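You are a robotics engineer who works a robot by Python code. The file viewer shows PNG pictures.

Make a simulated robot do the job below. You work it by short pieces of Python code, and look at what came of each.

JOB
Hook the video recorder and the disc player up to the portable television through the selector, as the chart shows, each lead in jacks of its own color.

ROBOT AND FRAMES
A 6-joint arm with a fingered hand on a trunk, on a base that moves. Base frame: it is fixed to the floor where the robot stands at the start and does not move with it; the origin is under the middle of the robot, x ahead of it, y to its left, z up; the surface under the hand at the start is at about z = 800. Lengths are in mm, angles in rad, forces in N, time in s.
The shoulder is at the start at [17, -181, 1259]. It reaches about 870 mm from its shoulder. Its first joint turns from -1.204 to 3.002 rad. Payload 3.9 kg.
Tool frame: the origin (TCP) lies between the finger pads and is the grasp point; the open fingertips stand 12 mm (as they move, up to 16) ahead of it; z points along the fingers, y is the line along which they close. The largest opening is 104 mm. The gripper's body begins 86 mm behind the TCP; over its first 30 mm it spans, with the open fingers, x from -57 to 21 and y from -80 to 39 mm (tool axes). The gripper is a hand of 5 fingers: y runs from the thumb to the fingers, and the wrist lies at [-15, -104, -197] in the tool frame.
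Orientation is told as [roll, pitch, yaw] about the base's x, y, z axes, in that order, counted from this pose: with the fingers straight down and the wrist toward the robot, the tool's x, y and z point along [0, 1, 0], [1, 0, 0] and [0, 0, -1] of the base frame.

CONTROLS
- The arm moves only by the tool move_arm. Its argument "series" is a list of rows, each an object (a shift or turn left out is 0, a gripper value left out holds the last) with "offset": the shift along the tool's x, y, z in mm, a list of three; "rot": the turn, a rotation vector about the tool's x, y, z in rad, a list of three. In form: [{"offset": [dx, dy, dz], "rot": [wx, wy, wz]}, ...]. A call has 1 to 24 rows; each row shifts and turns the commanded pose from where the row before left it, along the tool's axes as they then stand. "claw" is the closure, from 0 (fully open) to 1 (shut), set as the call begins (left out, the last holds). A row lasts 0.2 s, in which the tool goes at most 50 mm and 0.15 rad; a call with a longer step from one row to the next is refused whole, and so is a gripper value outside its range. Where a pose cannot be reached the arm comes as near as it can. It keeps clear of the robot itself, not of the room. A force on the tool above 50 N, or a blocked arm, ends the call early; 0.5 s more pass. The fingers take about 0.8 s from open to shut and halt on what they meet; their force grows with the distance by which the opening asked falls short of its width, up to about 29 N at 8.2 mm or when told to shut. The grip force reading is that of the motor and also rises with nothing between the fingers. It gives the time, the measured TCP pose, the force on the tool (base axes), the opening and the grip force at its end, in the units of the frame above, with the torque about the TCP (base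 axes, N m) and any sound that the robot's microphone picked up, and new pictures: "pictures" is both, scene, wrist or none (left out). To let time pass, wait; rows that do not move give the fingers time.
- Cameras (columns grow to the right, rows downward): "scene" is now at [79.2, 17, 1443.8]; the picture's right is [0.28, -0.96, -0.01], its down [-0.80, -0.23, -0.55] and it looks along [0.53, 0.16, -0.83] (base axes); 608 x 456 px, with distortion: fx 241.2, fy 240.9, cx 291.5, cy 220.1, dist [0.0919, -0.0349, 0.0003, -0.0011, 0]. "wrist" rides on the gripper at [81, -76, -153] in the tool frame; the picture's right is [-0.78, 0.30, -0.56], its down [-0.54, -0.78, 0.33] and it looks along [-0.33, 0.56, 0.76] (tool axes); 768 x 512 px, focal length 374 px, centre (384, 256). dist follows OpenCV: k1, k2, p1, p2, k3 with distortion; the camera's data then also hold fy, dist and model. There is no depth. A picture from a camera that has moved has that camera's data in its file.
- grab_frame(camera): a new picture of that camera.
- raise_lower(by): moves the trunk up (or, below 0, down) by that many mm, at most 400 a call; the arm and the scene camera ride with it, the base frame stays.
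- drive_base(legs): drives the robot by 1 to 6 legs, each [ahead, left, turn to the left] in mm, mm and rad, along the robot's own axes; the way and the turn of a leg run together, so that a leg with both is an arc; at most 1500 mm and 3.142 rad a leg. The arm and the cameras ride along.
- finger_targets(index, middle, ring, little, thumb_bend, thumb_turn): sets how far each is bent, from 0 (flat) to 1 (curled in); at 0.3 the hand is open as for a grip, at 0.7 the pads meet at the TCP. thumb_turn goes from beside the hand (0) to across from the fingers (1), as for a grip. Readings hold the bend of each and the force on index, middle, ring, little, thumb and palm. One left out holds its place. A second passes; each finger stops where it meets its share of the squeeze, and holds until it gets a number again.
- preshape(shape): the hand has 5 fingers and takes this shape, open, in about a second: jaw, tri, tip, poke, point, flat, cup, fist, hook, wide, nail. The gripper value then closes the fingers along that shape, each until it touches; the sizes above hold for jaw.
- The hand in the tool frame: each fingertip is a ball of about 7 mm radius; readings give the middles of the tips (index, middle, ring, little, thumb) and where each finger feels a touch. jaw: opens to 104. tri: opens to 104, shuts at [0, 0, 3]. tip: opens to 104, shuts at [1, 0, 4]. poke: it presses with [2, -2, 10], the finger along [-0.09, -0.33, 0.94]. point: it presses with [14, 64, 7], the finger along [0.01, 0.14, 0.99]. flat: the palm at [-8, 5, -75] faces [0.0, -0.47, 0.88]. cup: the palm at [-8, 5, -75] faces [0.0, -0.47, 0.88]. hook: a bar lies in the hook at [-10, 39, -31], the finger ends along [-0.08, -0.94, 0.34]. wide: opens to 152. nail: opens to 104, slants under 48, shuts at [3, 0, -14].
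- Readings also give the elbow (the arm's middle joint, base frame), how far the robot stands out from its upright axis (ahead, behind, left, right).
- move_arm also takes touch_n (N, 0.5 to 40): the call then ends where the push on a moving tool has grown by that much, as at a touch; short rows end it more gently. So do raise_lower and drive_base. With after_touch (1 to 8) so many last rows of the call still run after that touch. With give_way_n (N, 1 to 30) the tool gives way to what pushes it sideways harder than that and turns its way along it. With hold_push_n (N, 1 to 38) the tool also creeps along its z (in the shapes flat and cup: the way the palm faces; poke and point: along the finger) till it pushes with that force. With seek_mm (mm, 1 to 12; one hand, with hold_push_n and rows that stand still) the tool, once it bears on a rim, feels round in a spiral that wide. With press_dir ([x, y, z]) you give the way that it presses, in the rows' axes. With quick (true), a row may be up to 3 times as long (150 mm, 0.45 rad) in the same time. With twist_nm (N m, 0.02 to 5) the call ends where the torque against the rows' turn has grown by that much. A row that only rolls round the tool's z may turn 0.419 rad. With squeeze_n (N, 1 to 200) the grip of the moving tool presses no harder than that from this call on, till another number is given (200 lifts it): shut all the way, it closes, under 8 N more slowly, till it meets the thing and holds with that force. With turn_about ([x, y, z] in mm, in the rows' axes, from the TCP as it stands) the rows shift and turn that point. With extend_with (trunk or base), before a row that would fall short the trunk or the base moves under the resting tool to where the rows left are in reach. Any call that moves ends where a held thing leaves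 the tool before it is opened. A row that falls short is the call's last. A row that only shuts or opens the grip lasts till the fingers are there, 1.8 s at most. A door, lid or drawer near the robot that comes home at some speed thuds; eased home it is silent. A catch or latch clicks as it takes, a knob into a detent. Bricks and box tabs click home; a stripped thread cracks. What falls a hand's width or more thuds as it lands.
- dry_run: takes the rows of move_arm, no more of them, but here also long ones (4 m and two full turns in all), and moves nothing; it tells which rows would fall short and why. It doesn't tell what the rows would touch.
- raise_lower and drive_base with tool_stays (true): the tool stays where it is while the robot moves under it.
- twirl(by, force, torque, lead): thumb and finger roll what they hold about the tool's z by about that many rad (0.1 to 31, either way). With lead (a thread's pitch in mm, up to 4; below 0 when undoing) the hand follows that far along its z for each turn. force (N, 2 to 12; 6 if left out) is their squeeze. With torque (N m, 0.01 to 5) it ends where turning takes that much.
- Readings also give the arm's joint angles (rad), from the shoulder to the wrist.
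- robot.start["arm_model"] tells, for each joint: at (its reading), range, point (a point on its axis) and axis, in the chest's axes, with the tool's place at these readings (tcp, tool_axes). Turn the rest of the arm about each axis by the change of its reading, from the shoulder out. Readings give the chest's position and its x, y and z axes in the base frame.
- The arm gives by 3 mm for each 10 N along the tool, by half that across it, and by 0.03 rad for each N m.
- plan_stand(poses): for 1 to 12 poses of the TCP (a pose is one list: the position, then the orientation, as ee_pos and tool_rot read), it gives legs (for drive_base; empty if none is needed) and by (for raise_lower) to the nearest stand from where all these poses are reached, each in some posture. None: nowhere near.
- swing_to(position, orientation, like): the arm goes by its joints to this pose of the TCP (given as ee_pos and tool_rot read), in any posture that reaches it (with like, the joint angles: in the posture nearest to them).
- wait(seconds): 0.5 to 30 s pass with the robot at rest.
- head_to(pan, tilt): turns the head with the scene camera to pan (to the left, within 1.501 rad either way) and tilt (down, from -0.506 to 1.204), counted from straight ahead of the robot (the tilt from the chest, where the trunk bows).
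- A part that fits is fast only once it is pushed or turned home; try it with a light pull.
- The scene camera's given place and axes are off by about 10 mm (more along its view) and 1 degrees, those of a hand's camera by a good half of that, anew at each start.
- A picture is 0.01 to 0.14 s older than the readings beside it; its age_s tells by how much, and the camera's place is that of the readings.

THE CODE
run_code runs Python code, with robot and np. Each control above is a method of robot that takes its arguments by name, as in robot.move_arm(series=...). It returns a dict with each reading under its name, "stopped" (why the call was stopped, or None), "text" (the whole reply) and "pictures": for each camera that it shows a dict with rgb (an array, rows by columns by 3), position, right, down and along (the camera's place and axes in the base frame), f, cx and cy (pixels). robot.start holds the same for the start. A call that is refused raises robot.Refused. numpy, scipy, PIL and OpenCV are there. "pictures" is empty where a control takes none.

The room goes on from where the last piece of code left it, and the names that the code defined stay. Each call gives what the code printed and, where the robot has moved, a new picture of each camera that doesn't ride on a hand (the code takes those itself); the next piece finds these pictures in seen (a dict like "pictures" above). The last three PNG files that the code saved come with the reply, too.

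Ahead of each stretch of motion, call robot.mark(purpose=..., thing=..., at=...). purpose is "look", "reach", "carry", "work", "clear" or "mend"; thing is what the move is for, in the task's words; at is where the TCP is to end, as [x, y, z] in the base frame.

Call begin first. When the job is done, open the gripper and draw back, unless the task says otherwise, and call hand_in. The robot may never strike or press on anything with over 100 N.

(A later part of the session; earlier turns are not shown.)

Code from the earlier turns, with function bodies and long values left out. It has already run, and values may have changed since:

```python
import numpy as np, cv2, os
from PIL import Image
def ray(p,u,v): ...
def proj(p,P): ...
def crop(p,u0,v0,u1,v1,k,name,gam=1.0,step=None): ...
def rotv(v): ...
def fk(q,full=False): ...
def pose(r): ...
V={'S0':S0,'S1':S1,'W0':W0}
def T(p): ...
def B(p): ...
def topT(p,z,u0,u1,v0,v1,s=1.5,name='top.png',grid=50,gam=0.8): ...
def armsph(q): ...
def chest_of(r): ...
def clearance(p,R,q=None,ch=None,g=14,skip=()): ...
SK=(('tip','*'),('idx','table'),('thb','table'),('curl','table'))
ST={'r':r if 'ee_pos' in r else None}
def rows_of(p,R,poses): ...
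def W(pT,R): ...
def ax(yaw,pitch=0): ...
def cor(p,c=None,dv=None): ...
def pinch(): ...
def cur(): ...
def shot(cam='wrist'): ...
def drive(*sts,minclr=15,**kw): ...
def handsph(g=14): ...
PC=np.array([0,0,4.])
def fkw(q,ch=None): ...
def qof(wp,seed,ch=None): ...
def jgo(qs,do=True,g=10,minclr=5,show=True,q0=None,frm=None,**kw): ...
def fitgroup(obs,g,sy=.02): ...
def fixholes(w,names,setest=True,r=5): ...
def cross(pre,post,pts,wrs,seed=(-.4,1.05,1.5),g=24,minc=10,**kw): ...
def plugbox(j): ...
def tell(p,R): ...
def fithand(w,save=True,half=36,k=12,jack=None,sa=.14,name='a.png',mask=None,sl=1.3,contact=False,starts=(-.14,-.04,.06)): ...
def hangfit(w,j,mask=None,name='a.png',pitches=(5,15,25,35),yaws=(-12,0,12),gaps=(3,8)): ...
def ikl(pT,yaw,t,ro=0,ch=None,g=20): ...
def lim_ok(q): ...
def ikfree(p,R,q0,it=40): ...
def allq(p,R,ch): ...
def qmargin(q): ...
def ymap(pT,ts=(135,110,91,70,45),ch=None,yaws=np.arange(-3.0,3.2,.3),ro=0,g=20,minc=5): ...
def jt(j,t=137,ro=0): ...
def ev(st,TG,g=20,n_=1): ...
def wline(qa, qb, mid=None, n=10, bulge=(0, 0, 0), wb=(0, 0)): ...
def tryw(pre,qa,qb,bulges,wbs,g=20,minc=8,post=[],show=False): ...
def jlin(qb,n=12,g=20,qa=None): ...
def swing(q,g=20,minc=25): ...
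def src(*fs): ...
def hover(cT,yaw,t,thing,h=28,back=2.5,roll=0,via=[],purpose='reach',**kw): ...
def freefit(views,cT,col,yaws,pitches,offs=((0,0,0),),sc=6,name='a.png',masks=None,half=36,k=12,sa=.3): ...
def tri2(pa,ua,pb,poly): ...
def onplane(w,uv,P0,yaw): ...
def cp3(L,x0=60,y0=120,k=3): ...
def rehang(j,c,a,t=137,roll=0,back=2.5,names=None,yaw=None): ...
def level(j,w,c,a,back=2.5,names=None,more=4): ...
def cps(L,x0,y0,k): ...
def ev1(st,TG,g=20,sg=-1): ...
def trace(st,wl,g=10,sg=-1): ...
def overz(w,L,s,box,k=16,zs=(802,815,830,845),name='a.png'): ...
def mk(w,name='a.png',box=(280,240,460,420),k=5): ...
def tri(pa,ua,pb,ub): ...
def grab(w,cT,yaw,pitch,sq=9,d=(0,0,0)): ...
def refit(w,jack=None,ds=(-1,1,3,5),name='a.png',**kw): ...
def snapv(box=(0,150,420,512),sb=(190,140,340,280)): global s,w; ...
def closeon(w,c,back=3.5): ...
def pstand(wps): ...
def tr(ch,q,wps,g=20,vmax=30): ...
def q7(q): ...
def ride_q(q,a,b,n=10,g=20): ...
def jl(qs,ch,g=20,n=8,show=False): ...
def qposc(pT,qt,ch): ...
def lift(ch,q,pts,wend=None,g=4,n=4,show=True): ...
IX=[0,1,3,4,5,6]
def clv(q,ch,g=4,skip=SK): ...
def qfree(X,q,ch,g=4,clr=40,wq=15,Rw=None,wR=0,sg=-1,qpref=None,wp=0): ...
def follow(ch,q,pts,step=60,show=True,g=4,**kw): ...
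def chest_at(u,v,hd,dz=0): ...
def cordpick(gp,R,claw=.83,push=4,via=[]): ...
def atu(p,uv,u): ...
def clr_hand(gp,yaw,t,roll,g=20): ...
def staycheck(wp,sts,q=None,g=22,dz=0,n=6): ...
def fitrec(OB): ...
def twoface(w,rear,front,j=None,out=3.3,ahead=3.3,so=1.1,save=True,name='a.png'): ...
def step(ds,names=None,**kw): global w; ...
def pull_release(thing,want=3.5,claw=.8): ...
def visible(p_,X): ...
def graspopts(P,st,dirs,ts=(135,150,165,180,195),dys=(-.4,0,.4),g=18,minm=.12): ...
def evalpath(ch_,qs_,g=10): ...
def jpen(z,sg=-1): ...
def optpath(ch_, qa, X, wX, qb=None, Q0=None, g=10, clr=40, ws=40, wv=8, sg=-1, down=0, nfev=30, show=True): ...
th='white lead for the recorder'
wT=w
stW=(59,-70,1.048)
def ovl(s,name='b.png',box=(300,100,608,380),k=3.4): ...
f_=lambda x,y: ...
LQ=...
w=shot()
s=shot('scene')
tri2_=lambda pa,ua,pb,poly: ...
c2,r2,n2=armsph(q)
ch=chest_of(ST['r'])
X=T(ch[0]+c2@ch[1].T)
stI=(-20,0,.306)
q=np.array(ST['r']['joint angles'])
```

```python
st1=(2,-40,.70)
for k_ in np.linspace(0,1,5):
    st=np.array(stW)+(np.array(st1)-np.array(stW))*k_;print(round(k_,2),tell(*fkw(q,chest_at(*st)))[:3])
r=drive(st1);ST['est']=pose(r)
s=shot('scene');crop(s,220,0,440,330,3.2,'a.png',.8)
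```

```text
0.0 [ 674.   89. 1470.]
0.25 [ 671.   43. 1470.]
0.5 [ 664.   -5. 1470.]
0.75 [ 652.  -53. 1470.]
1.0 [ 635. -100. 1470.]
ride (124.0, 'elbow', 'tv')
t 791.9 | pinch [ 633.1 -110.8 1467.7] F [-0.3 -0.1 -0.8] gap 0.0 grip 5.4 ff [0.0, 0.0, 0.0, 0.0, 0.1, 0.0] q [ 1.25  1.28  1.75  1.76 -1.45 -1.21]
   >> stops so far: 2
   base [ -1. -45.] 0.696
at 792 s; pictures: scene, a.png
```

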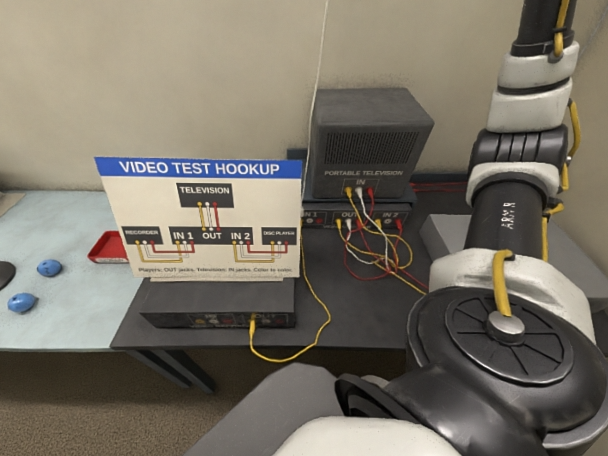

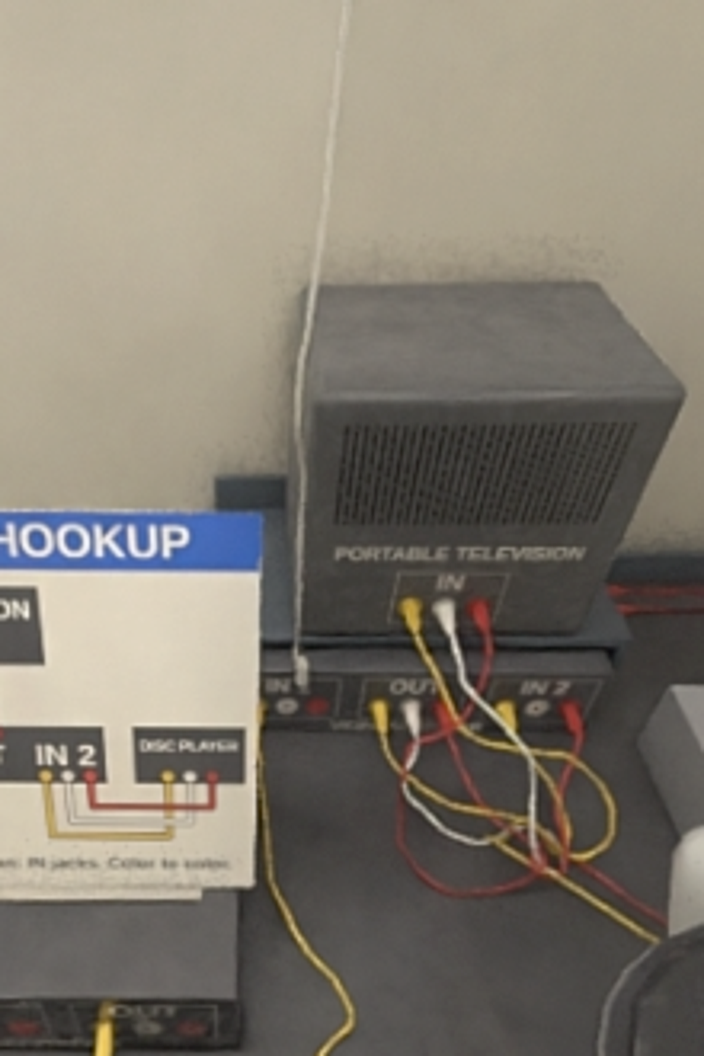

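```python
sA=s;print(atu(cor(sA),(314.4,209.4),636) if 0 else '',end='')
o,d=ray(cor(sA),314.4,209.4);oT,dT=T(o),T(d);print((oT+dT*(636-oT[0])/dT[0]).round(0))
staycheck(cur(),[stI],g=4,n=3)
r=drive(stI,tool_stays=True);ST['est']=pose(r)
s=shot('scene');crop(s,200,100,400,330,4.5,'a.png',.8,step=20)
```

```text
[ 636. -103.  932.]
[ -1.44 -44.84   0.7 ] 0.0 [ 1.23  1.31  1.74  1.79 -1.42 -1.23] 0.59 (242.0, 'elbow', 'tv')
[-10.72 -22.42   0.5 ] 0.0 [ 1.42  0.88  1.59  1.57 -1.64 -1.31] 0.37 (208.0, 'elbow', 'chart')
[-20.     0.     0.31] 0.0 [ 1.52  0.59  1.39  1.45 -1.71 -1.46] 0.29 (200.0, 'elbow', 'chart')
t 799.1 | pinch [ 634.2 -115.3 1466.9] F [-1.3  0.2 -0.5] gap 0.0 grip 5.2 ff [0.0, 0.1, 0.1, 0.1, 0.1, 0.0] q [ 1.53  0.58  1.39  1.43 -1.72 -1.46]
   >> stops so far: 2
   base [-18.   1.] 0.301
at 799 s; pictures: scene, a.png
```

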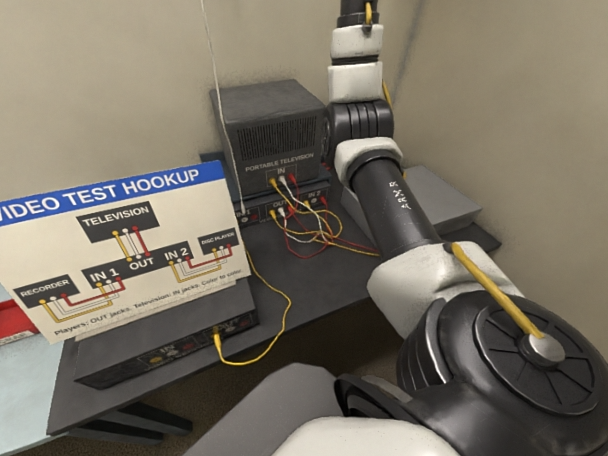

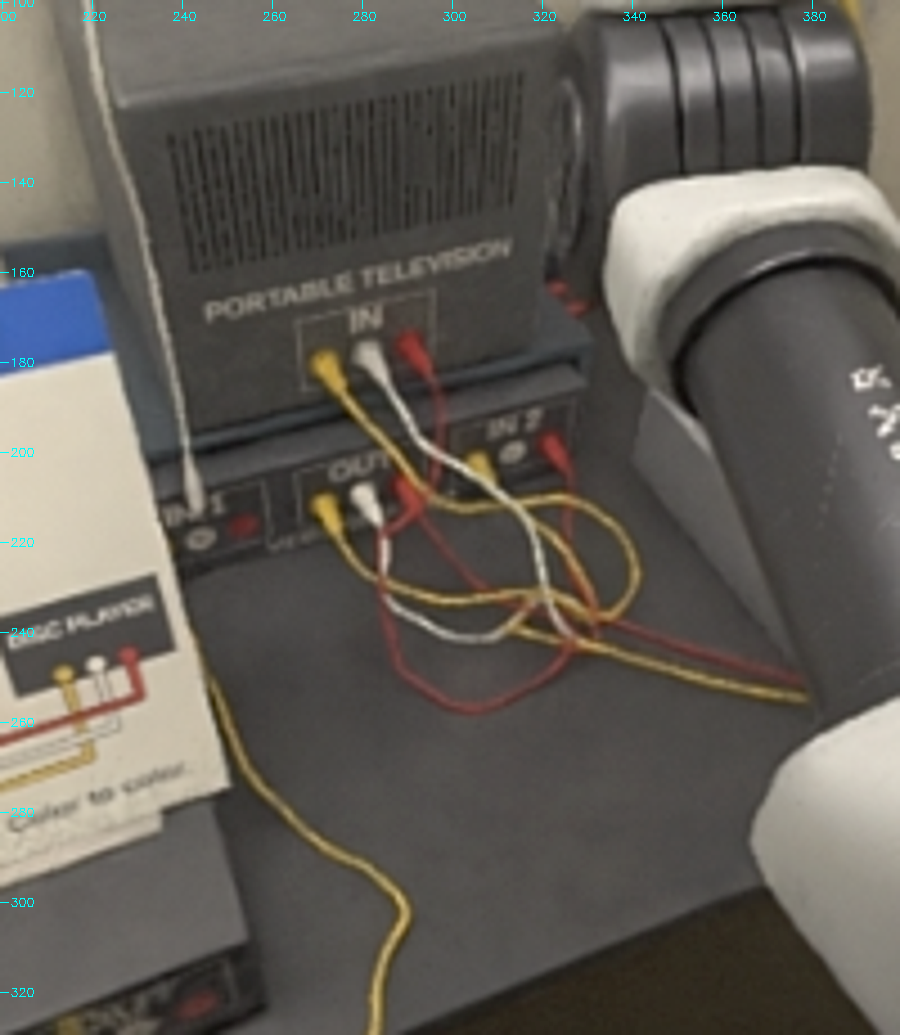

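```python
_=topT(s,803,240,720,-460,60,2,'a.png')
ch=chest_of(ST['r'])
for az in (0,.3,.6):
  for t in (0,-15,15):
    for roll in (0,15):
        a_=B(ax(az));up=np.array([0,0,1.]);tt=np.radians(t);x=np.cos(tt)*a_+np.sin(tt)*up;z=np.sin(tt)*a_-np.cos(tt)*up;R=rotv(a_*np.radians(roll))@np.stack([x,np.cross(z,x),z],1)
        p,R=W([372,-215,824],R)
        for q in allq(p,R,ch):
            if qmargin(q)>.1 and q[5]<0: print(az,t,roll,q[IX].round(2),round(qmargin(q),2),clearance(p,R,q,ch,4,SK)[:2])
```

```text
0.3 15 15 [-0.28  0.2   2.22 -0.22 -1.72  1.72] 0.2 [(66.0, 'palm', 'table'), (102.0, 'cam', 'chart')]
0.6 0 15 [-0.15  0.22  2.15 -0.16 -1.87  1.27] 0.14 [(58.0, 'cam', 'chart'), (79.0, 'palm', 'table')]
0.6 15 15 [-0.36  0.35  2.27 -0.04 -1.59  1.57] 0.25 [(66.0, 'palm', 'table'), (101.0, 'cam', 'chart')]
at 799 s; pictures: a.png
```

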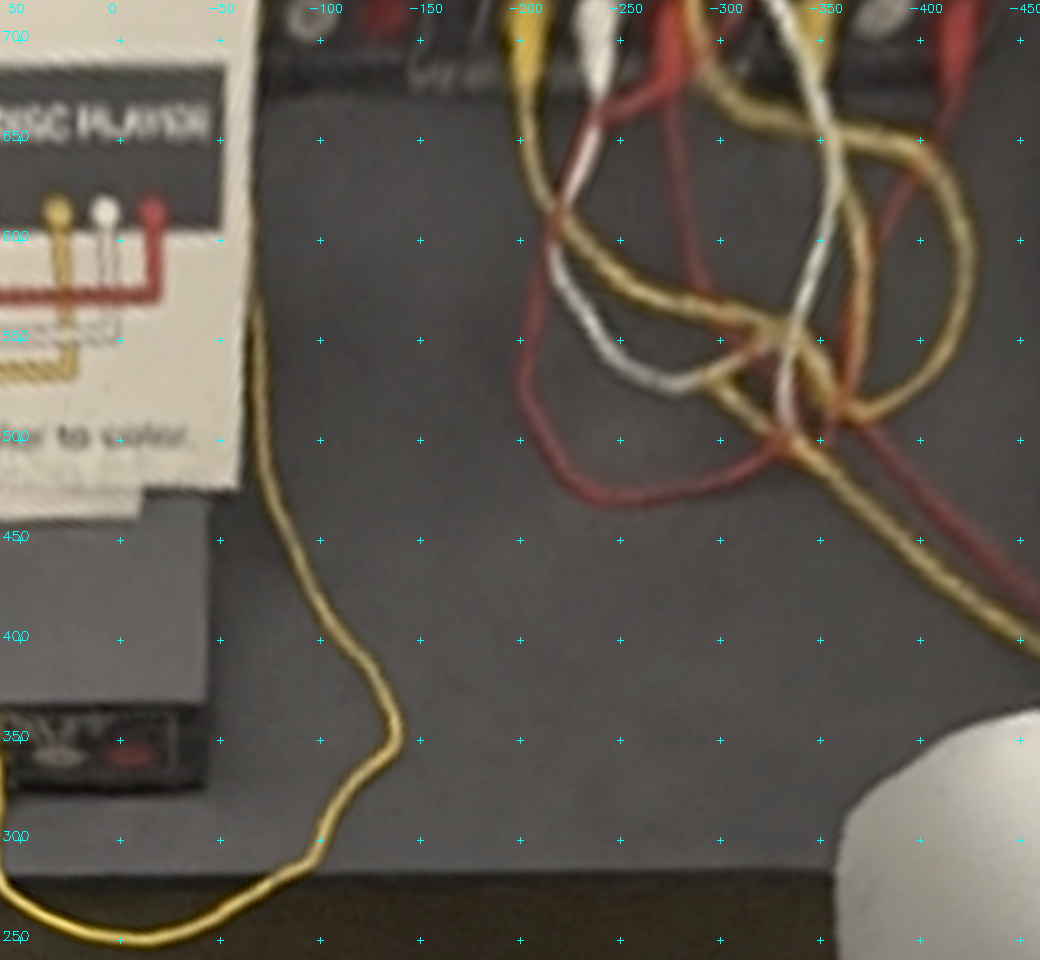

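```python
w=shot();crop(w,200,220,440,400,4.5,'a.png',1,step=20)
def stub(w,px,L=47.):
    p,R=pose(w['r']);o,d=ray(cor(w),*px);P0=p+R@PC;b=(P0-o)@d;D=L*L-(np.linalg.norm(P0-o)**2-b*b)
    for sg in(-1,1):
        X=o+d*(b+sg*np.sqrt(max(D,0)));print('tool',(R.T@(X-P0)/L).round(2),'bench',T((X-P0)/L).round(2),round(D))
stub(w,(265.3,277.3));print(T(pose(w['r'])[1].T).round(2))
```

```text
tool [1.3  0.   0.16] bench [-0.39  0.   -1.25] -1554
tool [1.3  0.   0.16] bench [-0.39  0.   -1.25] -1554
[[-0.4  -0.06 -0.92]
 [-0.46  0.88  0.14]
 [ 0.79  0.48 -0.37]]
at 799 s; pictures: a.png
```

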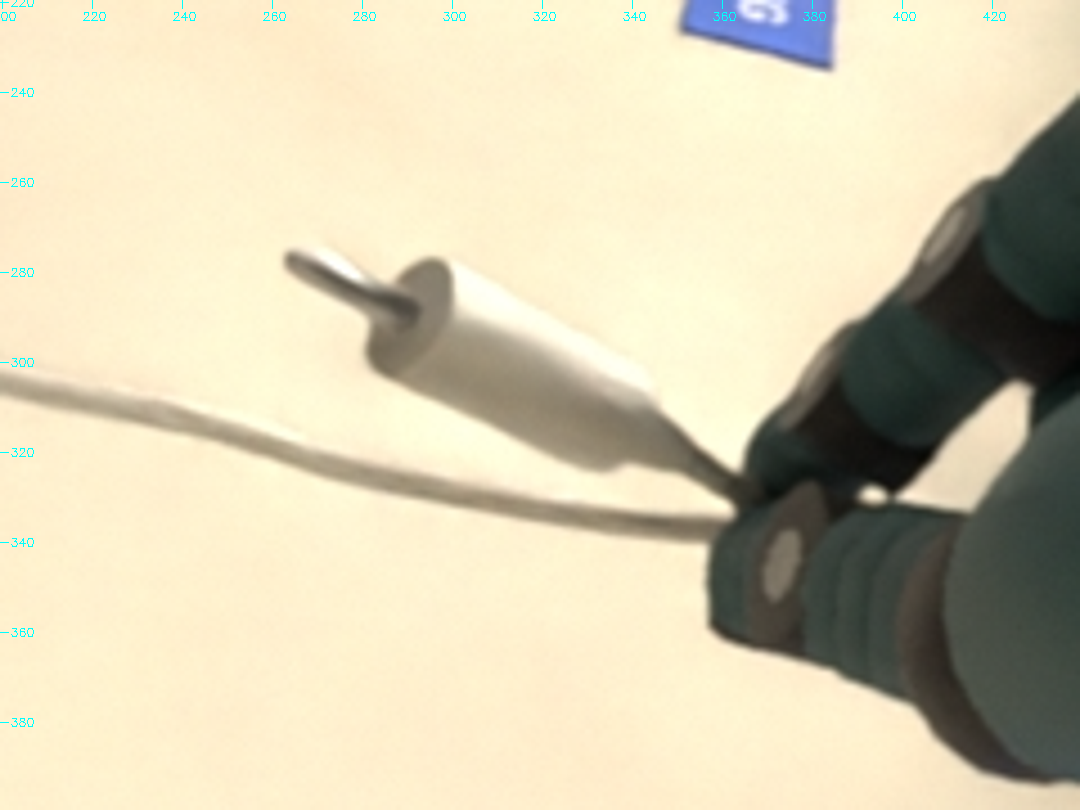

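```python
w=shot();s=shot('scene');Image.fromarray(w['rgb']).save('a.png');crop(s,0,0,608,456,2,'b.png',.8);print(ST['r']['head pan, tilt'],pinch(),ST['r']['text'])
```

```text
[-0.667, 0.789] [ 634.181 -115.34  1466.903] t: 799.1
ee_pos: [640.4, 42.5, 1468.4]
tool_rot: [-1.183, -0.144, 2.306]
force: [-1.3, -0.1, -0.5]
moment: [0.02, 0.0, 0.0]
finger_gap: 0.0
finger_force: 5.2
shape: tip
bend: [0.64, 1.0, 1.0, 1.0, 0.7, 1.0]
finger forces: [0.0, 0.1, 0.1, 0.1, 0.1, 0.0]
fingertips: [[1.0, 7.3, 5.3], [-8.1, -2.9, -58.4], [-25.6, -5.0, -64.7], [-37.2, -5.8, -69.3], [0.2, -6.3, 4.3]]
joint angles: [1.534, 0.576, 0.0, 1.386, 1.431, -1.724, -1.456]
elbow: [421.7, -157.6, 1270.9]
trunk travel left (down, up): [-362.0, 95.0]
robot x, y, heading: [-18.1, -3.7, 0.551]
stands out: [603.0, 314.0, 284.0, 501.0]
chest position: [-34.1, -17.9, 1258.2]
chest axes: [[0.851, 0.5245, -0.027], [-0.5246, 0.8514, 0.0034], [0.0247, 0.0113, 0.9996]]
head pan, tilt: [-0.667, 0.789]
stops so far: 2
at 799 s; pictures: a.png, b.png
```

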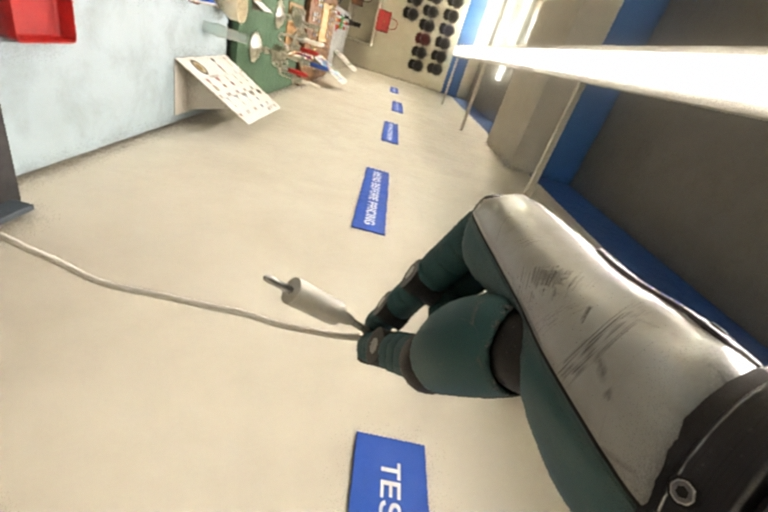

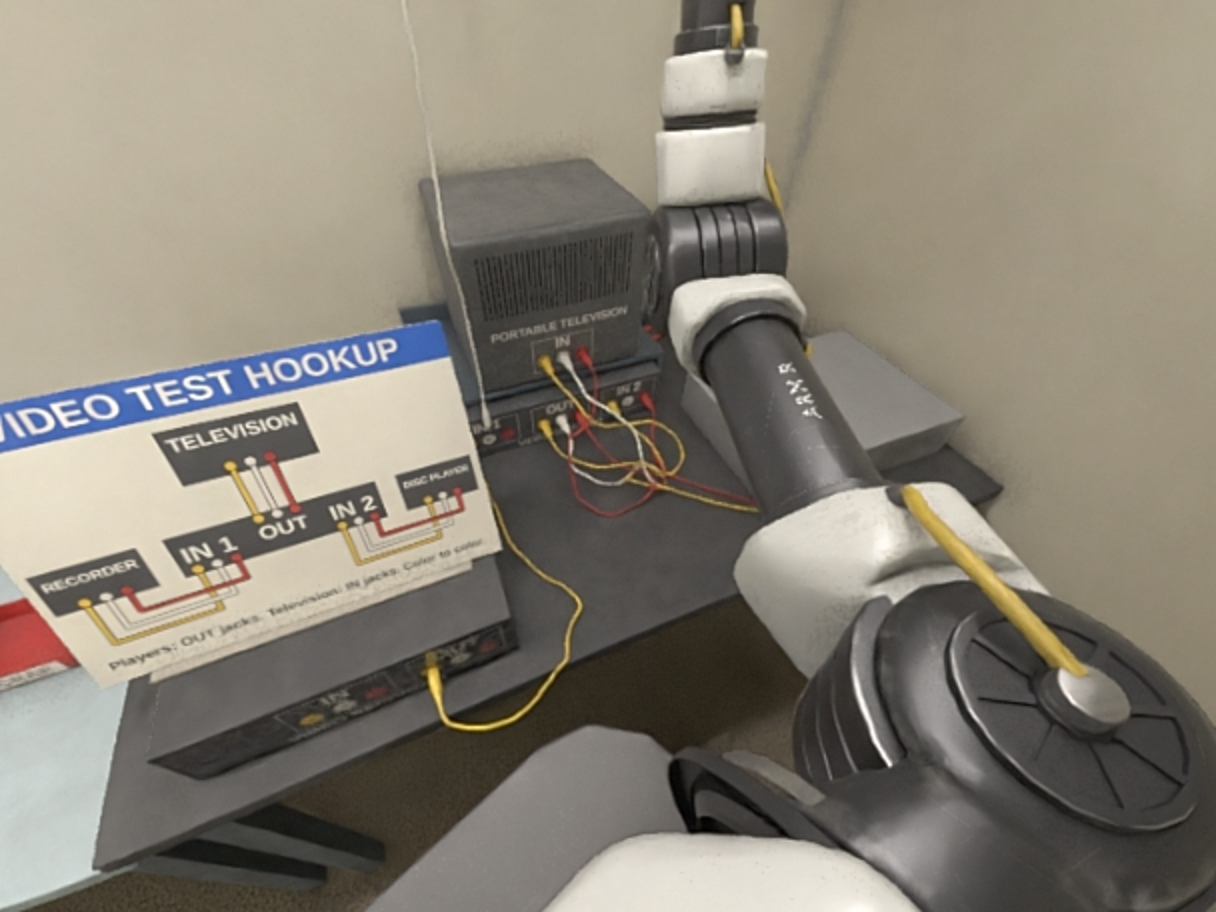

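```python
im=topT(s,802,250,720,-520,60,2,'a.png',gam=.7)
ch=chest_of(ST['r']);q0=np.array(ST['r']['joint angles']);p0,R0=cur()
print('x',T(R0[:,0]).round(2),'y',T(R0[:,1]).round(2),'z',T(R0[:,2]).round(2))
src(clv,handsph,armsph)
```

```text
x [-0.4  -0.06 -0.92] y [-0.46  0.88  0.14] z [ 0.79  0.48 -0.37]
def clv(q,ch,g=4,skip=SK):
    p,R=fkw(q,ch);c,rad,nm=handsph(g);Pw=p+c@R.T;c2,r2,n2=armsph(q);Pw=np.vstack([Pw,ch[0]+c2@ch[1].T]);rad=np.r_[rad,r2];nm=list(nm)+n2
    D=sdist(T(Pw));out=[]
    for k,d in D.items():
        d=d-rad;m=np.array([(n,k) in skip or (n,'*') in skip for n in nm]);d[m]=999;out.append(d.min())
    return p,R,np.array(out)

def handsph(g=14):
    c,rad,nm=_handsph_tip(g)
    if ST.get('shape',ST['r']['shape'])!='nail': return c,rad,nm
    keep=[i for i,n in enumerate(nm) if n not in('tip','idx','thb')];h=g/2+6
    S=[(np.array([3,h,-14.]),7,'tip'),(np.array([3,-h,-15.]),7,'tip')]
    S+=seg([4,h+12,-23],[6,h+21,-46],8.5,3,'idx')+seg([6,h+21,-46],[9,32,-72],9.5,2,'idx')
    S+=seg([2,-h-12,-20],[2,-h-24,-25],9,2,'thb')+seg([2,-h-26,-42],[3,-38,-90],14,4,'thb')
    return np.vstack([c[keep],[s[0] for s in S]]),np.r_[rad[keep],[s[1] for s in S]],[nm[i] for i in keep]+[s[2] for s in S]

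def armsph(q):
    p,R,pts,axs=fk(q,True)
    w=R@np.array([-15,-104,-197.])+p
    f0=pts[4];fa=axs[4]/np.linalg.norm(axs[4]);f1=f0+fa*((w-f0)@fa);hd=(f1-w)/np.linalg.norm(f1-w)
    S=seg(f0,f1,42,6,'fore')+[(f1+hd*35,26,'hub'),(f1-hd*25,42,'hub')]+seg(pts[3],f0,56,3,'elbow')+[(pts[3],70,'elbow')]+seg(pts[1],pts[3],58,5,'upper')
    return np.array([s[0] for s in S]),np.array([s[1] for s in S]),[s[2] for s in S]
at 799 s; pictures: a.png
```

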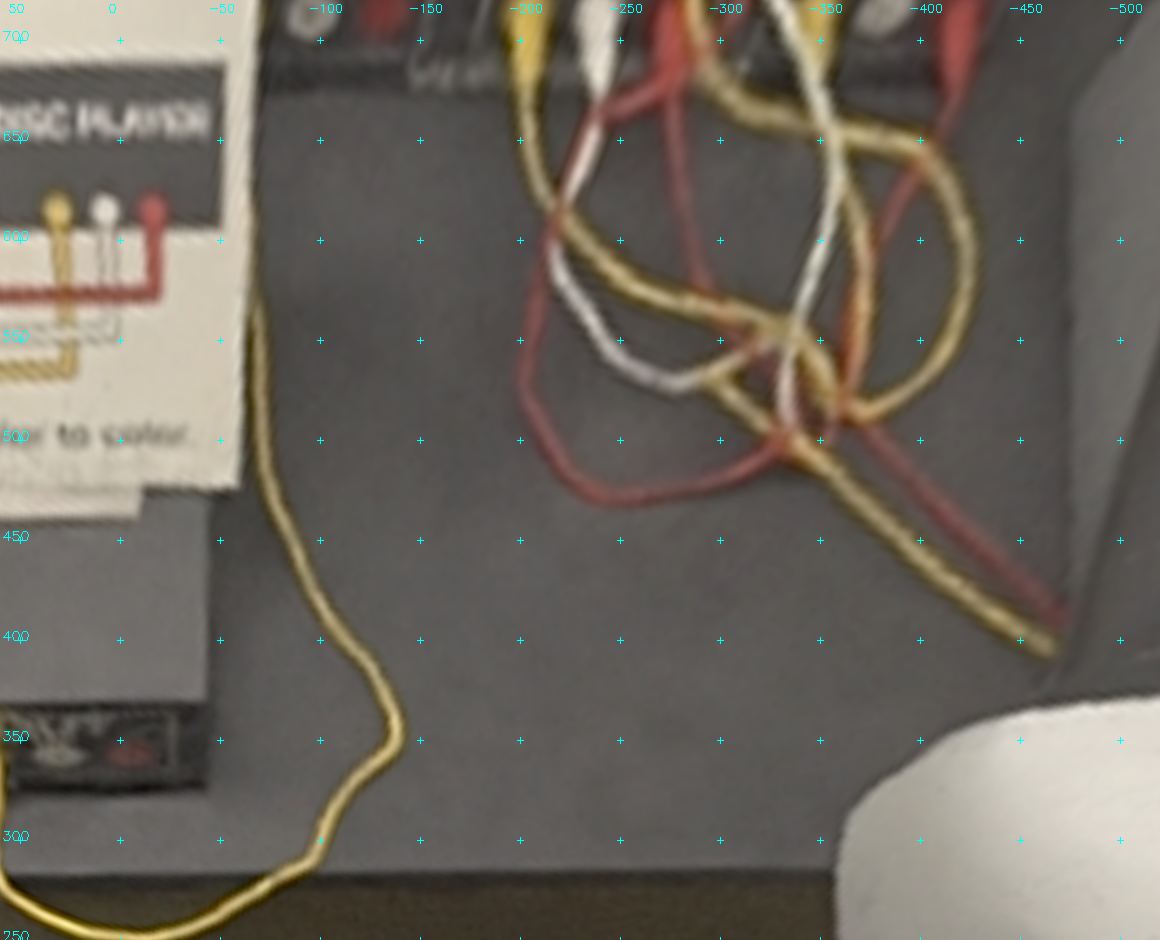

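```python
crop(w,220,240,440,400,5,'a.png',.8,step=20)
cp=cor(w);p,R=pose(w['r'])
for nm,d in (('+x',[60,0,4]),('+z',[0,0,64]),('+y',[0,60,4]),('pinch',[0,0,4])): print(nm,proj(cp,p+R@np.array(d,float)).round(0))
print(sorted(V.keys(),key=lambda n:(n[0],int(n[1:])))[-8:])
```

```text
+x [[272. 274.]]
+z [[324. 351.]]
+y [[405. 246.]]
pinch [[374. 334.]]
['W259', 'W260', 'W261', 'W262', 'W263', 'W264', 'W265', 'W266']
at 799 s; pictures: a.png
```

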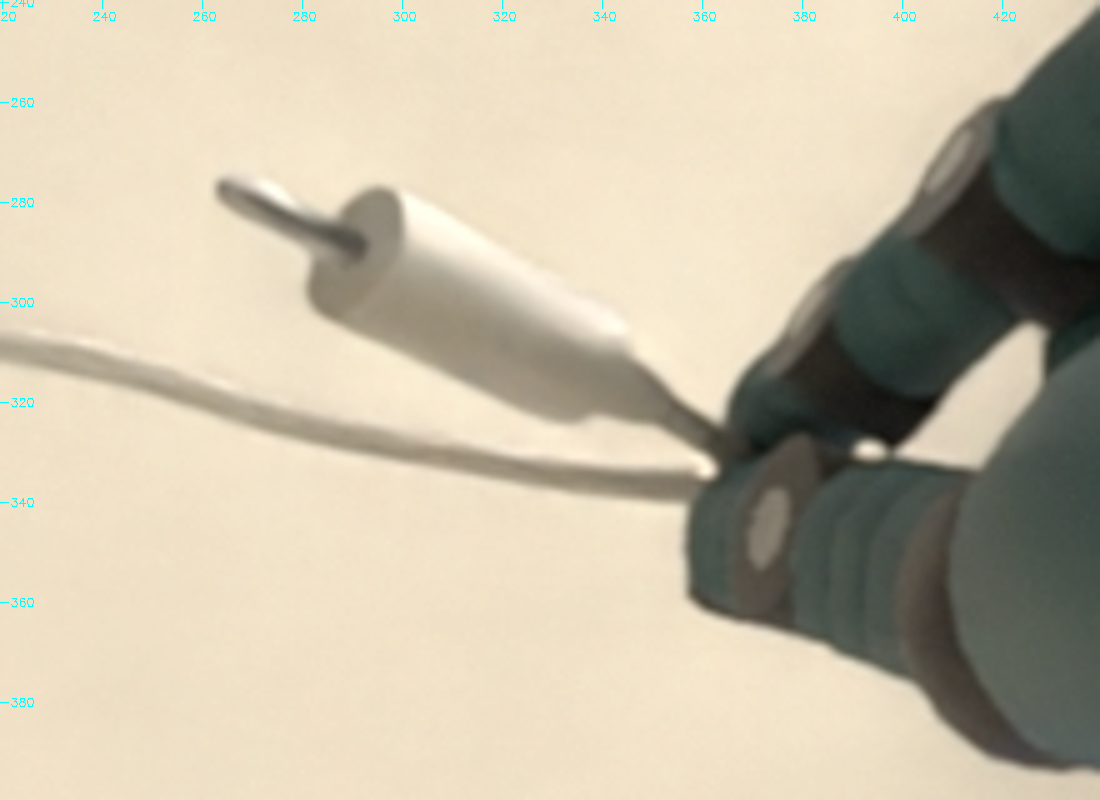

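```python
from scipy.interpolate import splprep,splev
def curve(P):
    tck,_=splprep(np.array(P,float).T,s=0,k=3);C=np.array(splev(np.linspace(0,1,400),tck)).T;S=np.r_[0,np.cumsum(np.linalg.norm(np.diff(C,axis=0),axis=1))]
    return (lambda s_: np.array([np.interp(s_,S,C[:,0]),np.interp(s_,S,C[:,1])])),S[-1]
Cv,Lc=curve([(600,-135),(520,-158),(462,-222),(420,-290),(378,-335),(335,-335),(314,-292),(326,-243),(368,-208)]);print(Lc)
X=[[630,-128,1440],[622,-138,1400],[604,-143,1364],[570,-146,1335]]
for s_ in np.arange(40,Lc-30,32):
    X.append([*Cv(s_+32),1328-s_])
X=np.array(X);print(X.round(0)[-4:])
qe=q7([-.36,.35,2.27,-.04,-1.59,1.57]);pe,Re=fkw(qe);print(T(pe+Re@PC).round(0),T(Re[:,0]).round(2),T(Re[:,2]).round(2),clearance(pe,Re,qe,ch,10,SK)[:3])
qe=qof(W([*Cv(Lc),822],Re),qe);print(qe.round(2))
Q=optpath(ch,q0,X,[1,1,1],qb=qe,g=10,clr=35,ws=60,wv=10,nfev=40)
```

```text
515.4686165033664
[[ 317. -308.  968.]
 [ 314. -277.  936.]
 [ 324. -246.  904.]
 [ 344. -222.  872.]]
[ 373. -214.  825.] [0.84 0.49 0.25] [ 0.08  0.35 -0.93] [(67.0, 'palm', 'table'), (101.0, 'cam', 'chart'), (131.0, 'hub', 'rec')]
[-0.36  0.3   0.    2.27 -0.08 -1.59  1.54]
    [ 630. -128. 1440.] [ 1.45  0.66  1.41  1.54 -1.66 -1.29] z [ 0.7  0.5 -0.5] (217.0, 'elbow', 'chart')
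    [ 622. -138. 1400.] [ 1.34  0.74  1.44  1.65 -1.62 -1.12] z [ 0.6  0.5 -0.6] (237.0, 'elbow', 'chart')
    [ 603. -143. 1364.] [ 1.24  0.81  1.48  1.77 -1.6  -0.95] z [ 0.5  0.6 -0.7] (215.0, 'thb', 'tv')
    [ 570. -146. 1334.] [ 1.14  0.89  1.57  1.88 -1.6  -0.78] z [ 0.3  0.6 -0.8] (191.0, 'idx', 'chart')
    [ 532. -151. 1289.] [ 1.02  0.96  1.67  1.97 -1.64 -0.6 ] z [ 0.2  0.5 -0.9] (151.0, 'idx', 'chart')
    [ 505. -170. 1256.] [ 0.92  1.06  1.76  1.98 -1.66 -0.43] z [ 0.1  0.4 -0.9] (137.0, 'idx', 'chart')
    [ 483. -193. 1224.] [ 0.82  1.16  1.87  1.93 -1.69 -0.28] z [-0.   0.2 -1. ] (134.0, 'curl', 'chart')
    [ 463. -219. 1192.] [ 0.72  1.24  2.02  1.82 -1.73 -0.13] z [-0.1 -0.  -1. ] (138.0, 'curl', 'chart')
    [ 446. -245. 1160.] [ 0.59  1.31  2.2   1.61 -1.79  0.01] z [-0.1 -0.3 -1. ] (150.0, 'idx', 'chart')
    [ 440. -273. 1122.] [ 0.37  1.33  2.39  1.25 -1.83  0.11] z [-0.  -0.5 -0.9] (156.0, 'idx', 'chart')
    [ 444. -305. 1082.] [ 0.07  1.2   2.49  0.63 -1.88  0.17] z [ 0.1 -0.7 -0.7] (171.0, 'palm', 'chart')
    [ 420. -335. 1051.] [-0.15  0.82  2.5  -0.16 -1.87  0.19] z [ 0.1 -0.7 -0.7] (177.0, 'cam', 'chart')
    [ 372. -348. 1027.] [-0.18  0.45  2.42 -0.73 -1.82  0.23] z [-0.  -0.7 -0.7] (146.0, 'cam', 'chart')
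    [ 335. -336.  999.] [-0.19  0.23  2.37 -0.97 -1.8   0.32] z [-0.1 -0.7 -0.7] (127.0, 'cam', 'chart')
    [ 320. -314.  966.] [-0.22  0.12  2.37 -0.96 -1.81  0.45] z [-0.1 -0.6 -0.8] (119.0, 'cam', 'chart')
    [ 321. -286.  931.] [-0.25  0.1   2.39 -0.79 -1.82  0.64] z [-0.1 -0.3 -0.9] (116.0, 'cam', 'chart')
    [ 330. -253.  898.] [-0.28  0.11  2.4  -0.57 -1.81  0.89] z [-0.  -0.1 -1. ] (111.0, 'cam', 'chart')
    [ 348. -224.  867.] [-0.32  0.17  2.37 -0.34 -1.74  1.19] z [ 0.   0.1 -1. ] (103.0, 'cam', 'chart')
at 799 s; pictures: none, as the robot has not moved
```

```python
print([ (j['range']) for j in robot.start['arm_model']['joints']] if 'joints' in robot.start['arm_model'] else robot.start['arm_model'].keys())
N=len(X);wX=np.array([[1,1,1]]*4+[[.35,.35,.8]]*8+[[.8,.8,1]]*(N-12),float)
qm=q7([.6,.4,2.1,.6,-1.7,-.3])
Q0=[q0+(qm-q0)*(i+1)/8 if i<8 else qm+(qe-qm)*(i-7)/(N-7) for i in range(N)]
Q2=optpath(ch,q0,X,wX,qb=qe,Q0=Q0,g=10,clr=35,ws=80,wv=40,nfev=60)
```

```text
dict_keys(['at', 'range', 'point', 'axis', 'slides', 'tcp', 'tool_axes'])
Traceback (most recent call last):
  File "code481", line 10, in loc
    z=np.zeros(7);z[IX]=xi;p,R,c=clv(z,ch_,g);return np.r_[(T(p+R@PC)-X[i])*wX[i],np.maximum(clr-c,0)*1.0,200*jpen(z,sg),down*max(R[2,2]+.55,0)]
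                                 ~~~^^^^^^^^^
  File "code347", line 4, in clv
    p,R=fkw(q,ch);c,rad,nm=handsph(g);Pw=p+c@R.T;c2,r2,n2=armsph(q);Pw=np.vstack([Pw,ch[0]+c2@ch[1].T]);rad=np.r_[rad,r2];nm=list(nm)+n2
        ~~~^^^^^^
  File "code134", line 2, in fkw
    ch=ch or chest_of(ST['r']);p,R=fk(q);return ch[0]+ch[1]@p,ch[1]@R
                                   ~~^^^
  File "code3", line 18, in fk
    Ri=rotv(AX[i]/np.linalg.norm(AX[i])*(q[i]-Q0[i]))
            ~~~~~~~~~~~~~~~~~~~~~~~~~~~^^~~~~~~~~~~~
ValueError: operands could not be broadcast together with shapes (3,) (7,)
at 799 s; pictures: none, as the robot has not moved
```

```python
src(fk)
Q0=np.array(robot.start['arm_model']['at'],float);print(Q0,robot.start['arm_model']['range'])
import types,builtins,dis
used=set()
def gl(co):
    for i in dis.get_instructions(co):
        if i.opname=='LOAD_GLOBAL': used.add(i.argval)
    for c_ in co.co_consts:
        if isinstance(c_,types.CodeType): gl(c_)
for k_,f_ in list(globals().items()):
    if isinstance(f_,types.FunctionType) and f_.__code__.co_filename.startswith('code'): gl(f_.__code__)
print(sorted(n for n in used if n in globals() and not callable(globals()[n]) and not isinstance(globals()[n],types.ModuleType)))
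print(T(fkw(np.array(ST['r']['joint angles']))[0]).round(1),T(ST['r']['ee_pos']).round(1))
```

```text
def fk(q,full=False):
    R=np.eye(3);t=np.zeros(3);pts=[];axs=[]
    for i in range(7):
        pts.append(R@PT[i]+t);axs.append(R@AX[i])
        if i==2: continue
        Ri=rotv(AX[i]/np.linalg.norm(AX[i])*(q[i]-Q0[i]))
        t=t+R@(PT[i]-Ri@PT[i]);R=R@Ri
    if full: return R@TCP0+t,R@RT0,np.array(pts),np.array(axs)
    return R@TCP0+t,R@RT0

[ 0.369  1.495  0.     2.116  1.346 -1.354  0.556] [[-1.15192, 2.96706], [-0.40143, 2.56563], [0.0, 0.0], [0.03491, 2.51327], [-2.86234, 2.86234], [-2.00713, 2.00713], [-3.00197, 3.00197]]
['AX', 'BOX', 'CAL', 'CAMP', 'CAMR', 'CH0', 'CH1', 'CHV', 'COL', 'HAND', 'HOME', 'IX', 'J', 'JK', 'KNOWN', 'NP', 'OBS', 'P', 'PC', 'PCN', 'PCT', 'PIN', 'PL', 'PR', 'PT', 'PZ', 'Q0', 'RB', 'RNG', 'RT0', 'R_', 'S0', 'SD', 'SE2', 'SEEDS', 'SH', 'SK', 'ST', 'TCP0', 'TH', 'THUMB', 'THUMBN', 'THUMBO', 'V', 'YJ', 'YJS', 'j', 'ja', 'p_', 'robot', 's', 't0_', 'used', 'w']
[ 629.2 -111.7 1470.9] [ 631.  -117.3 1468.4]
at 799 s; pictures: none, as the robot has not moved
```

```python
Qi=[q0+(qm-q0)*(i+1)/8 if i<8 else qm+(qe-qm)*(i-7)/(N-7) for i in range(N)]
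Q2=optpath(ch,q0,X,wX,qb=qe,Q0=Qi,g=10,clr=35,ws=80,wv=40,nfev=60)
```

```text
[ 632. -127. 1440.] [ 1.41  0.53  1.68  1.09 -1.77 -1.29] z [ 0.9  0.2 -0.4] (176.0, 'elbow', 'chart')
    [ 623. -138. 1401.] [ 1.25  0.46  1.91  0.75 -1.8  -1.13] z [ 0.9 -0.1 -0.4] (148.0, 'elbow', 'chart')
    [ 603. -142. 1365.] [ 1.1   0.35  2.1   0.42 -1.8  -0.97] z [ 0.9 -0.2 -0.4] (119.0, 'elbow', 'chart')
    [ 572. -146. 1335.] [ 0.98  0.21  2.26  0.11 -1.8  -0.83] z [ 0.8 -0.3 -0.5] (96.0, 'elbow', 'chart')
    [ 546. -155. 1290.] [ 0.87  0.08  2.34 -0.18 -1.81 -0.69] z [ 0.7 -0.4 -0.6] (89.0, 'elbow', 'chart')
    [ 522. -174. 1256.] [ 0.81 -0.    2.36 -0.43 -1.8  -0.56] z [ 0.6 -0.4 -0.7] (91.0, 'elbow', 'rec')
    [ 499. -198. 1223.] [ 0.74 -0.04  2.36 -0.64 -1.8  -0.44] z [ 0.5 -0.4 -0.8] (79.0, 'elbow', 'rec')
    [ 475. -223. 1191.] [ 0.65 -0.04  2.36 -0.8  -1.8  -0.33] z [ 0.4 -0.5 -0.8] (72.0, 'elbow', 'rec')
    [ 453. -249. 1159.] [ 0.54  0.    2.35 -0.91 -1.8  -0.21] z [ 0.3 -0.5 -0.8] (77.0, 'elbow', 'rec')
    [ 432. -276. 1128.] [ 0.4   0.06  2.33 -0.99 -1.79 -0.09] z [ 0.1 -0.6 -0.8] (103.0, 'elbow', 'rec')
    [ 413. -301. 1096.] [ 0.25  0.13  2.31 -1.04 -1.78  0.03] z [ 0.  -0.7 -0.7] (98.0, 'cam', 'chart')
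    [ 390. -322. 1064.] [ 0.09  0.19  2.29 -1.07 -1.77  0.16] z [-0.  -0.7 -0.7] (97.0, 'cam', 'chart')
    [ 363. -335. 1033.] [-0.05  0.22  2.3  -1.07 -1.78  0.29] z [-0.1 -0.7 -0.7] (105.0, 'cam', 'chart')
    [ 336. -333. 1000.] [-0.17  0.19  2.33 -1.05 -1.8   0.43] z [-0.1 -0.7 -0.7] (114.0, 'cam', 'chart')
    [ 323. -315.  965.] [-0.23  0.14  2.37 -0.95 -1.81  0.6 ] z [-0.1 -0.5 -0.9] (117.0, 'cam', 'chart')
    [ 324. -288.  930.] [-0.27  0.12  2.4  -0.79 -1.82  0.8 ] z [-0.  -0.3 -1. ] (116.0, 'cam', 'chart')
    [ 333. -256.  898.] [-0.3   0.12  2.4  -0.57 -1.8   1.02] z [ 0.  -0.1 -1. ] (112.0, 'cam', 'chart')
    [ 351. -225.  867.] [-0.33  0.19  2.37 -0.33 -1.72  1.27] z [ 0.1  0.2 -1. ] (105.0, 'cam', 'chart')
at 799 s; pictures: none, as the robot has not moved
```

```python
ps=jgo(Q2+[qe],do=False,vmax=28,wmax=.12,jmax=.16,blend=.5,show=False)
for q in Q2[::2]+[qe]:
    p,R=fkw(q,ch);print(T(p+R@PC).round(0),'x',T(R[:,0]).round(1),'cam',(T(p+R@[81,-76,-153])-T(p+R@PC)).round(0),'wrist',(T(p+R@[-15,-104,-197])-T(p+R@PC)).round(0))
print(len(ps))
# exact dry run of the first 24 rows
print(robot.dry_run(series=rows_of(*cur(),ps[:24]))['text'][:300])
```

```text
rows 39 [(63.0, 'palm', 'table', 38), (72.0, 'elbow', 'rec', 18), (89.0, 'elbow', 'chart', 12), (159.0, 'elbow', 'p_rY', 16)]
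every row is in reach
[ 632. -127. 1440.] x [-0.4 -0.  -0.9] cam [-161. -104.  -12.] wrist [-157. -135.   93.]
[ 603. -142. 1365.] x [-0.4  0.3 -0.9] cam [-191.   -7.  -17.] wrist [-205.  -50.   82.]
[ 546. -155. 1290.] x [-0.2  0.7 -0.7] cam [-178.   73.    3.] wrist [-213.    2.   79.]
[ 499. -198. 1223.] x [ 0.1  0.9 -0.4] cam [-130.  134.   46.] wrist [-190.   65.  106.]
[ 453. -249. 1159.] x [ 0.4  0.8 -0.4] cam [-69. 169.  61.] wrist [-147.  123.  122.]
[ 413. -301. 1096.] x [ 0.6  0.6 -0.5] cam [-21. 187.  42.] wrist [-102.  168.  113.]
[ 363. -335. 1033.] x [ 0.6  0.5 -0.6] cam [  4. 190.  27.] wrist [-74. 188. 104.]
[ 323. -315.  965.] x [ 0.7  0.6 -0.4] cam [ 15. 175.  77.] wrist [-69. 160. 145.]
[ 333. -256.  898.] x [ 0.8  0.6 -0. ] cam [ 12. 120. 150.] wrist [-81.  84. 194.]
[ 368. -208.  822.] x [0.8 0.5 0.3] cam [ 14.  45. 187.] wrist [-85.   5. 210.]
39
every row is in reach
fingertips at the last pose, as now bent (base frame): [[481.0, -190.0, 1097.0], [455.0, -155.0, 1145.0], [445.0, -163.0, 1158.0], [438.0, -169.0, 1167.0], [469.0, -188.0, 1093.0]]
at 799 s; pictures: scene
```

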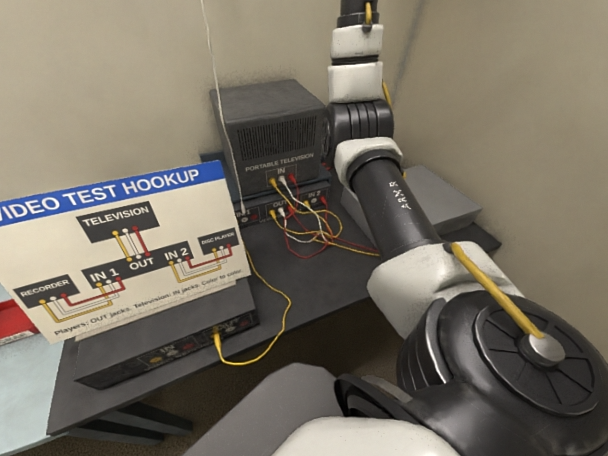

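```python
robot.mark(purpose='carry',thing=th,at=fkw(qe,ch)[0].tolist())
r=jgo(Q2[:6],vmax=24,wmax=.11,jmax=.16,blend=.5,show=False)
w=shot();s=shot('scene');Image.fromarray(w['rgb']).save('a.png');crop(s,150,100,450,350,4,'b.png',.8)
```

```text
rows 18 [(89.0, 'elbow', 'chart', 13), (91.0, 'elbow', 'rec', 17), (173.0, 'elbow', 'p_rY', 17), (176.0, 'elbow', 'table', 16)]
t 803.6 | pinch [ 521.1 -174.3 1255.4] F [ 0.4 -0.2 -0.6] gap 0.0 grip 5.5 ff [0.0, 0.0, 0.0, 0.0, 0.0, 0.0] q [ 0.82 -0.03  2.35 -0.45 -1.8  -0.59]
   >> stops so far: 2
at 804 s; pictures: scene, a.png, b.png
```

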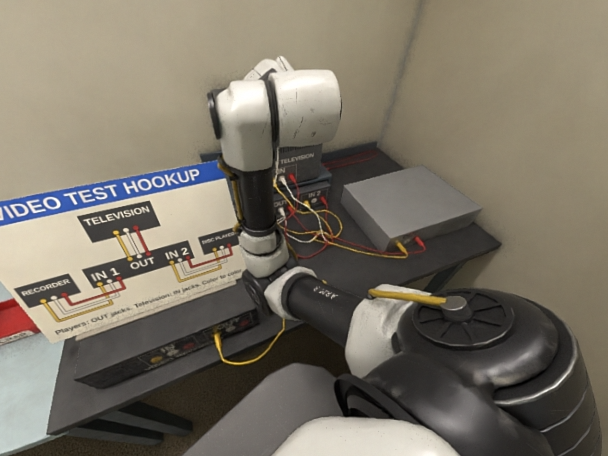

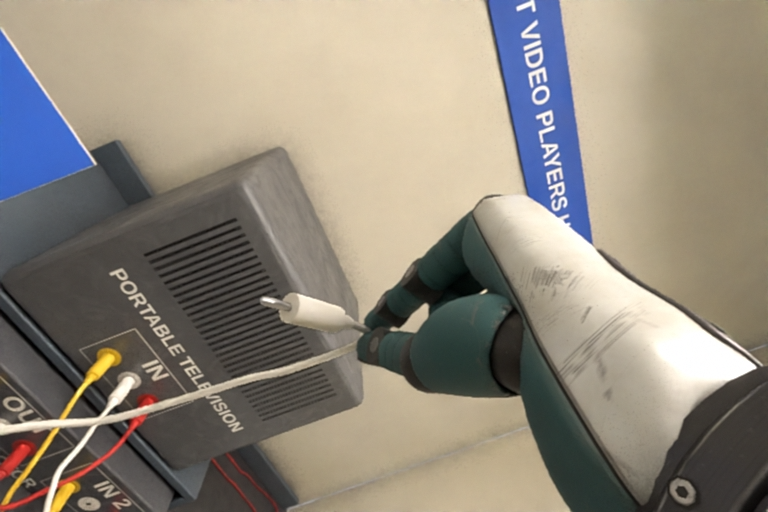

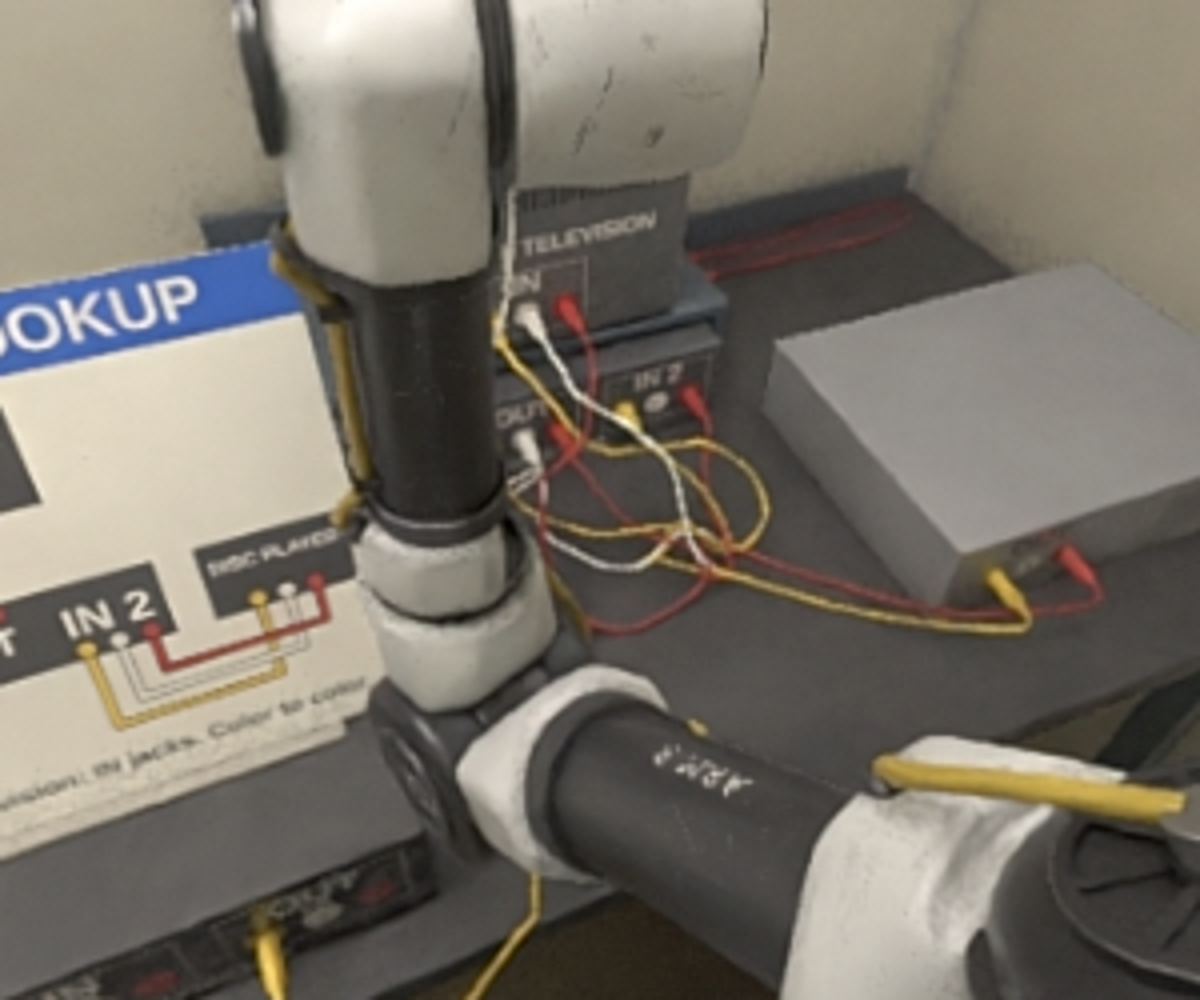

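```python
r=jgo(Q2[6:12],vmax=26,wmax=.12,jmax=.16,blend=.5,show=False)
w=shot();s=shot('scene');Image.fromarray(w['rgb']).save('a.png');crop(s,150,100,450,350,4,'b.png',.8)
```

```text
rows 13 [(72.0, 'elbow', 'rec', 4), (97.0, 'elbow', 'chart', 0), (114.0, 'elbow', 'table', 8), (155.0, 'elbow', 'p_rY', 2)]
t 807.6 | pinch [ 389.  -321.5 1065.9] F [ 0.1  1.1 -1.1] gap 0.0 grip 5.5 ff [0.0, 0.1, 0.1, 0.2, 0.0, 0.0] q [ 0.11  0.16  2.29 -1.09 -1.76  0.14]
   >> stops so far: 2
at 808 s; pictures: scene, a.png, b.png
```

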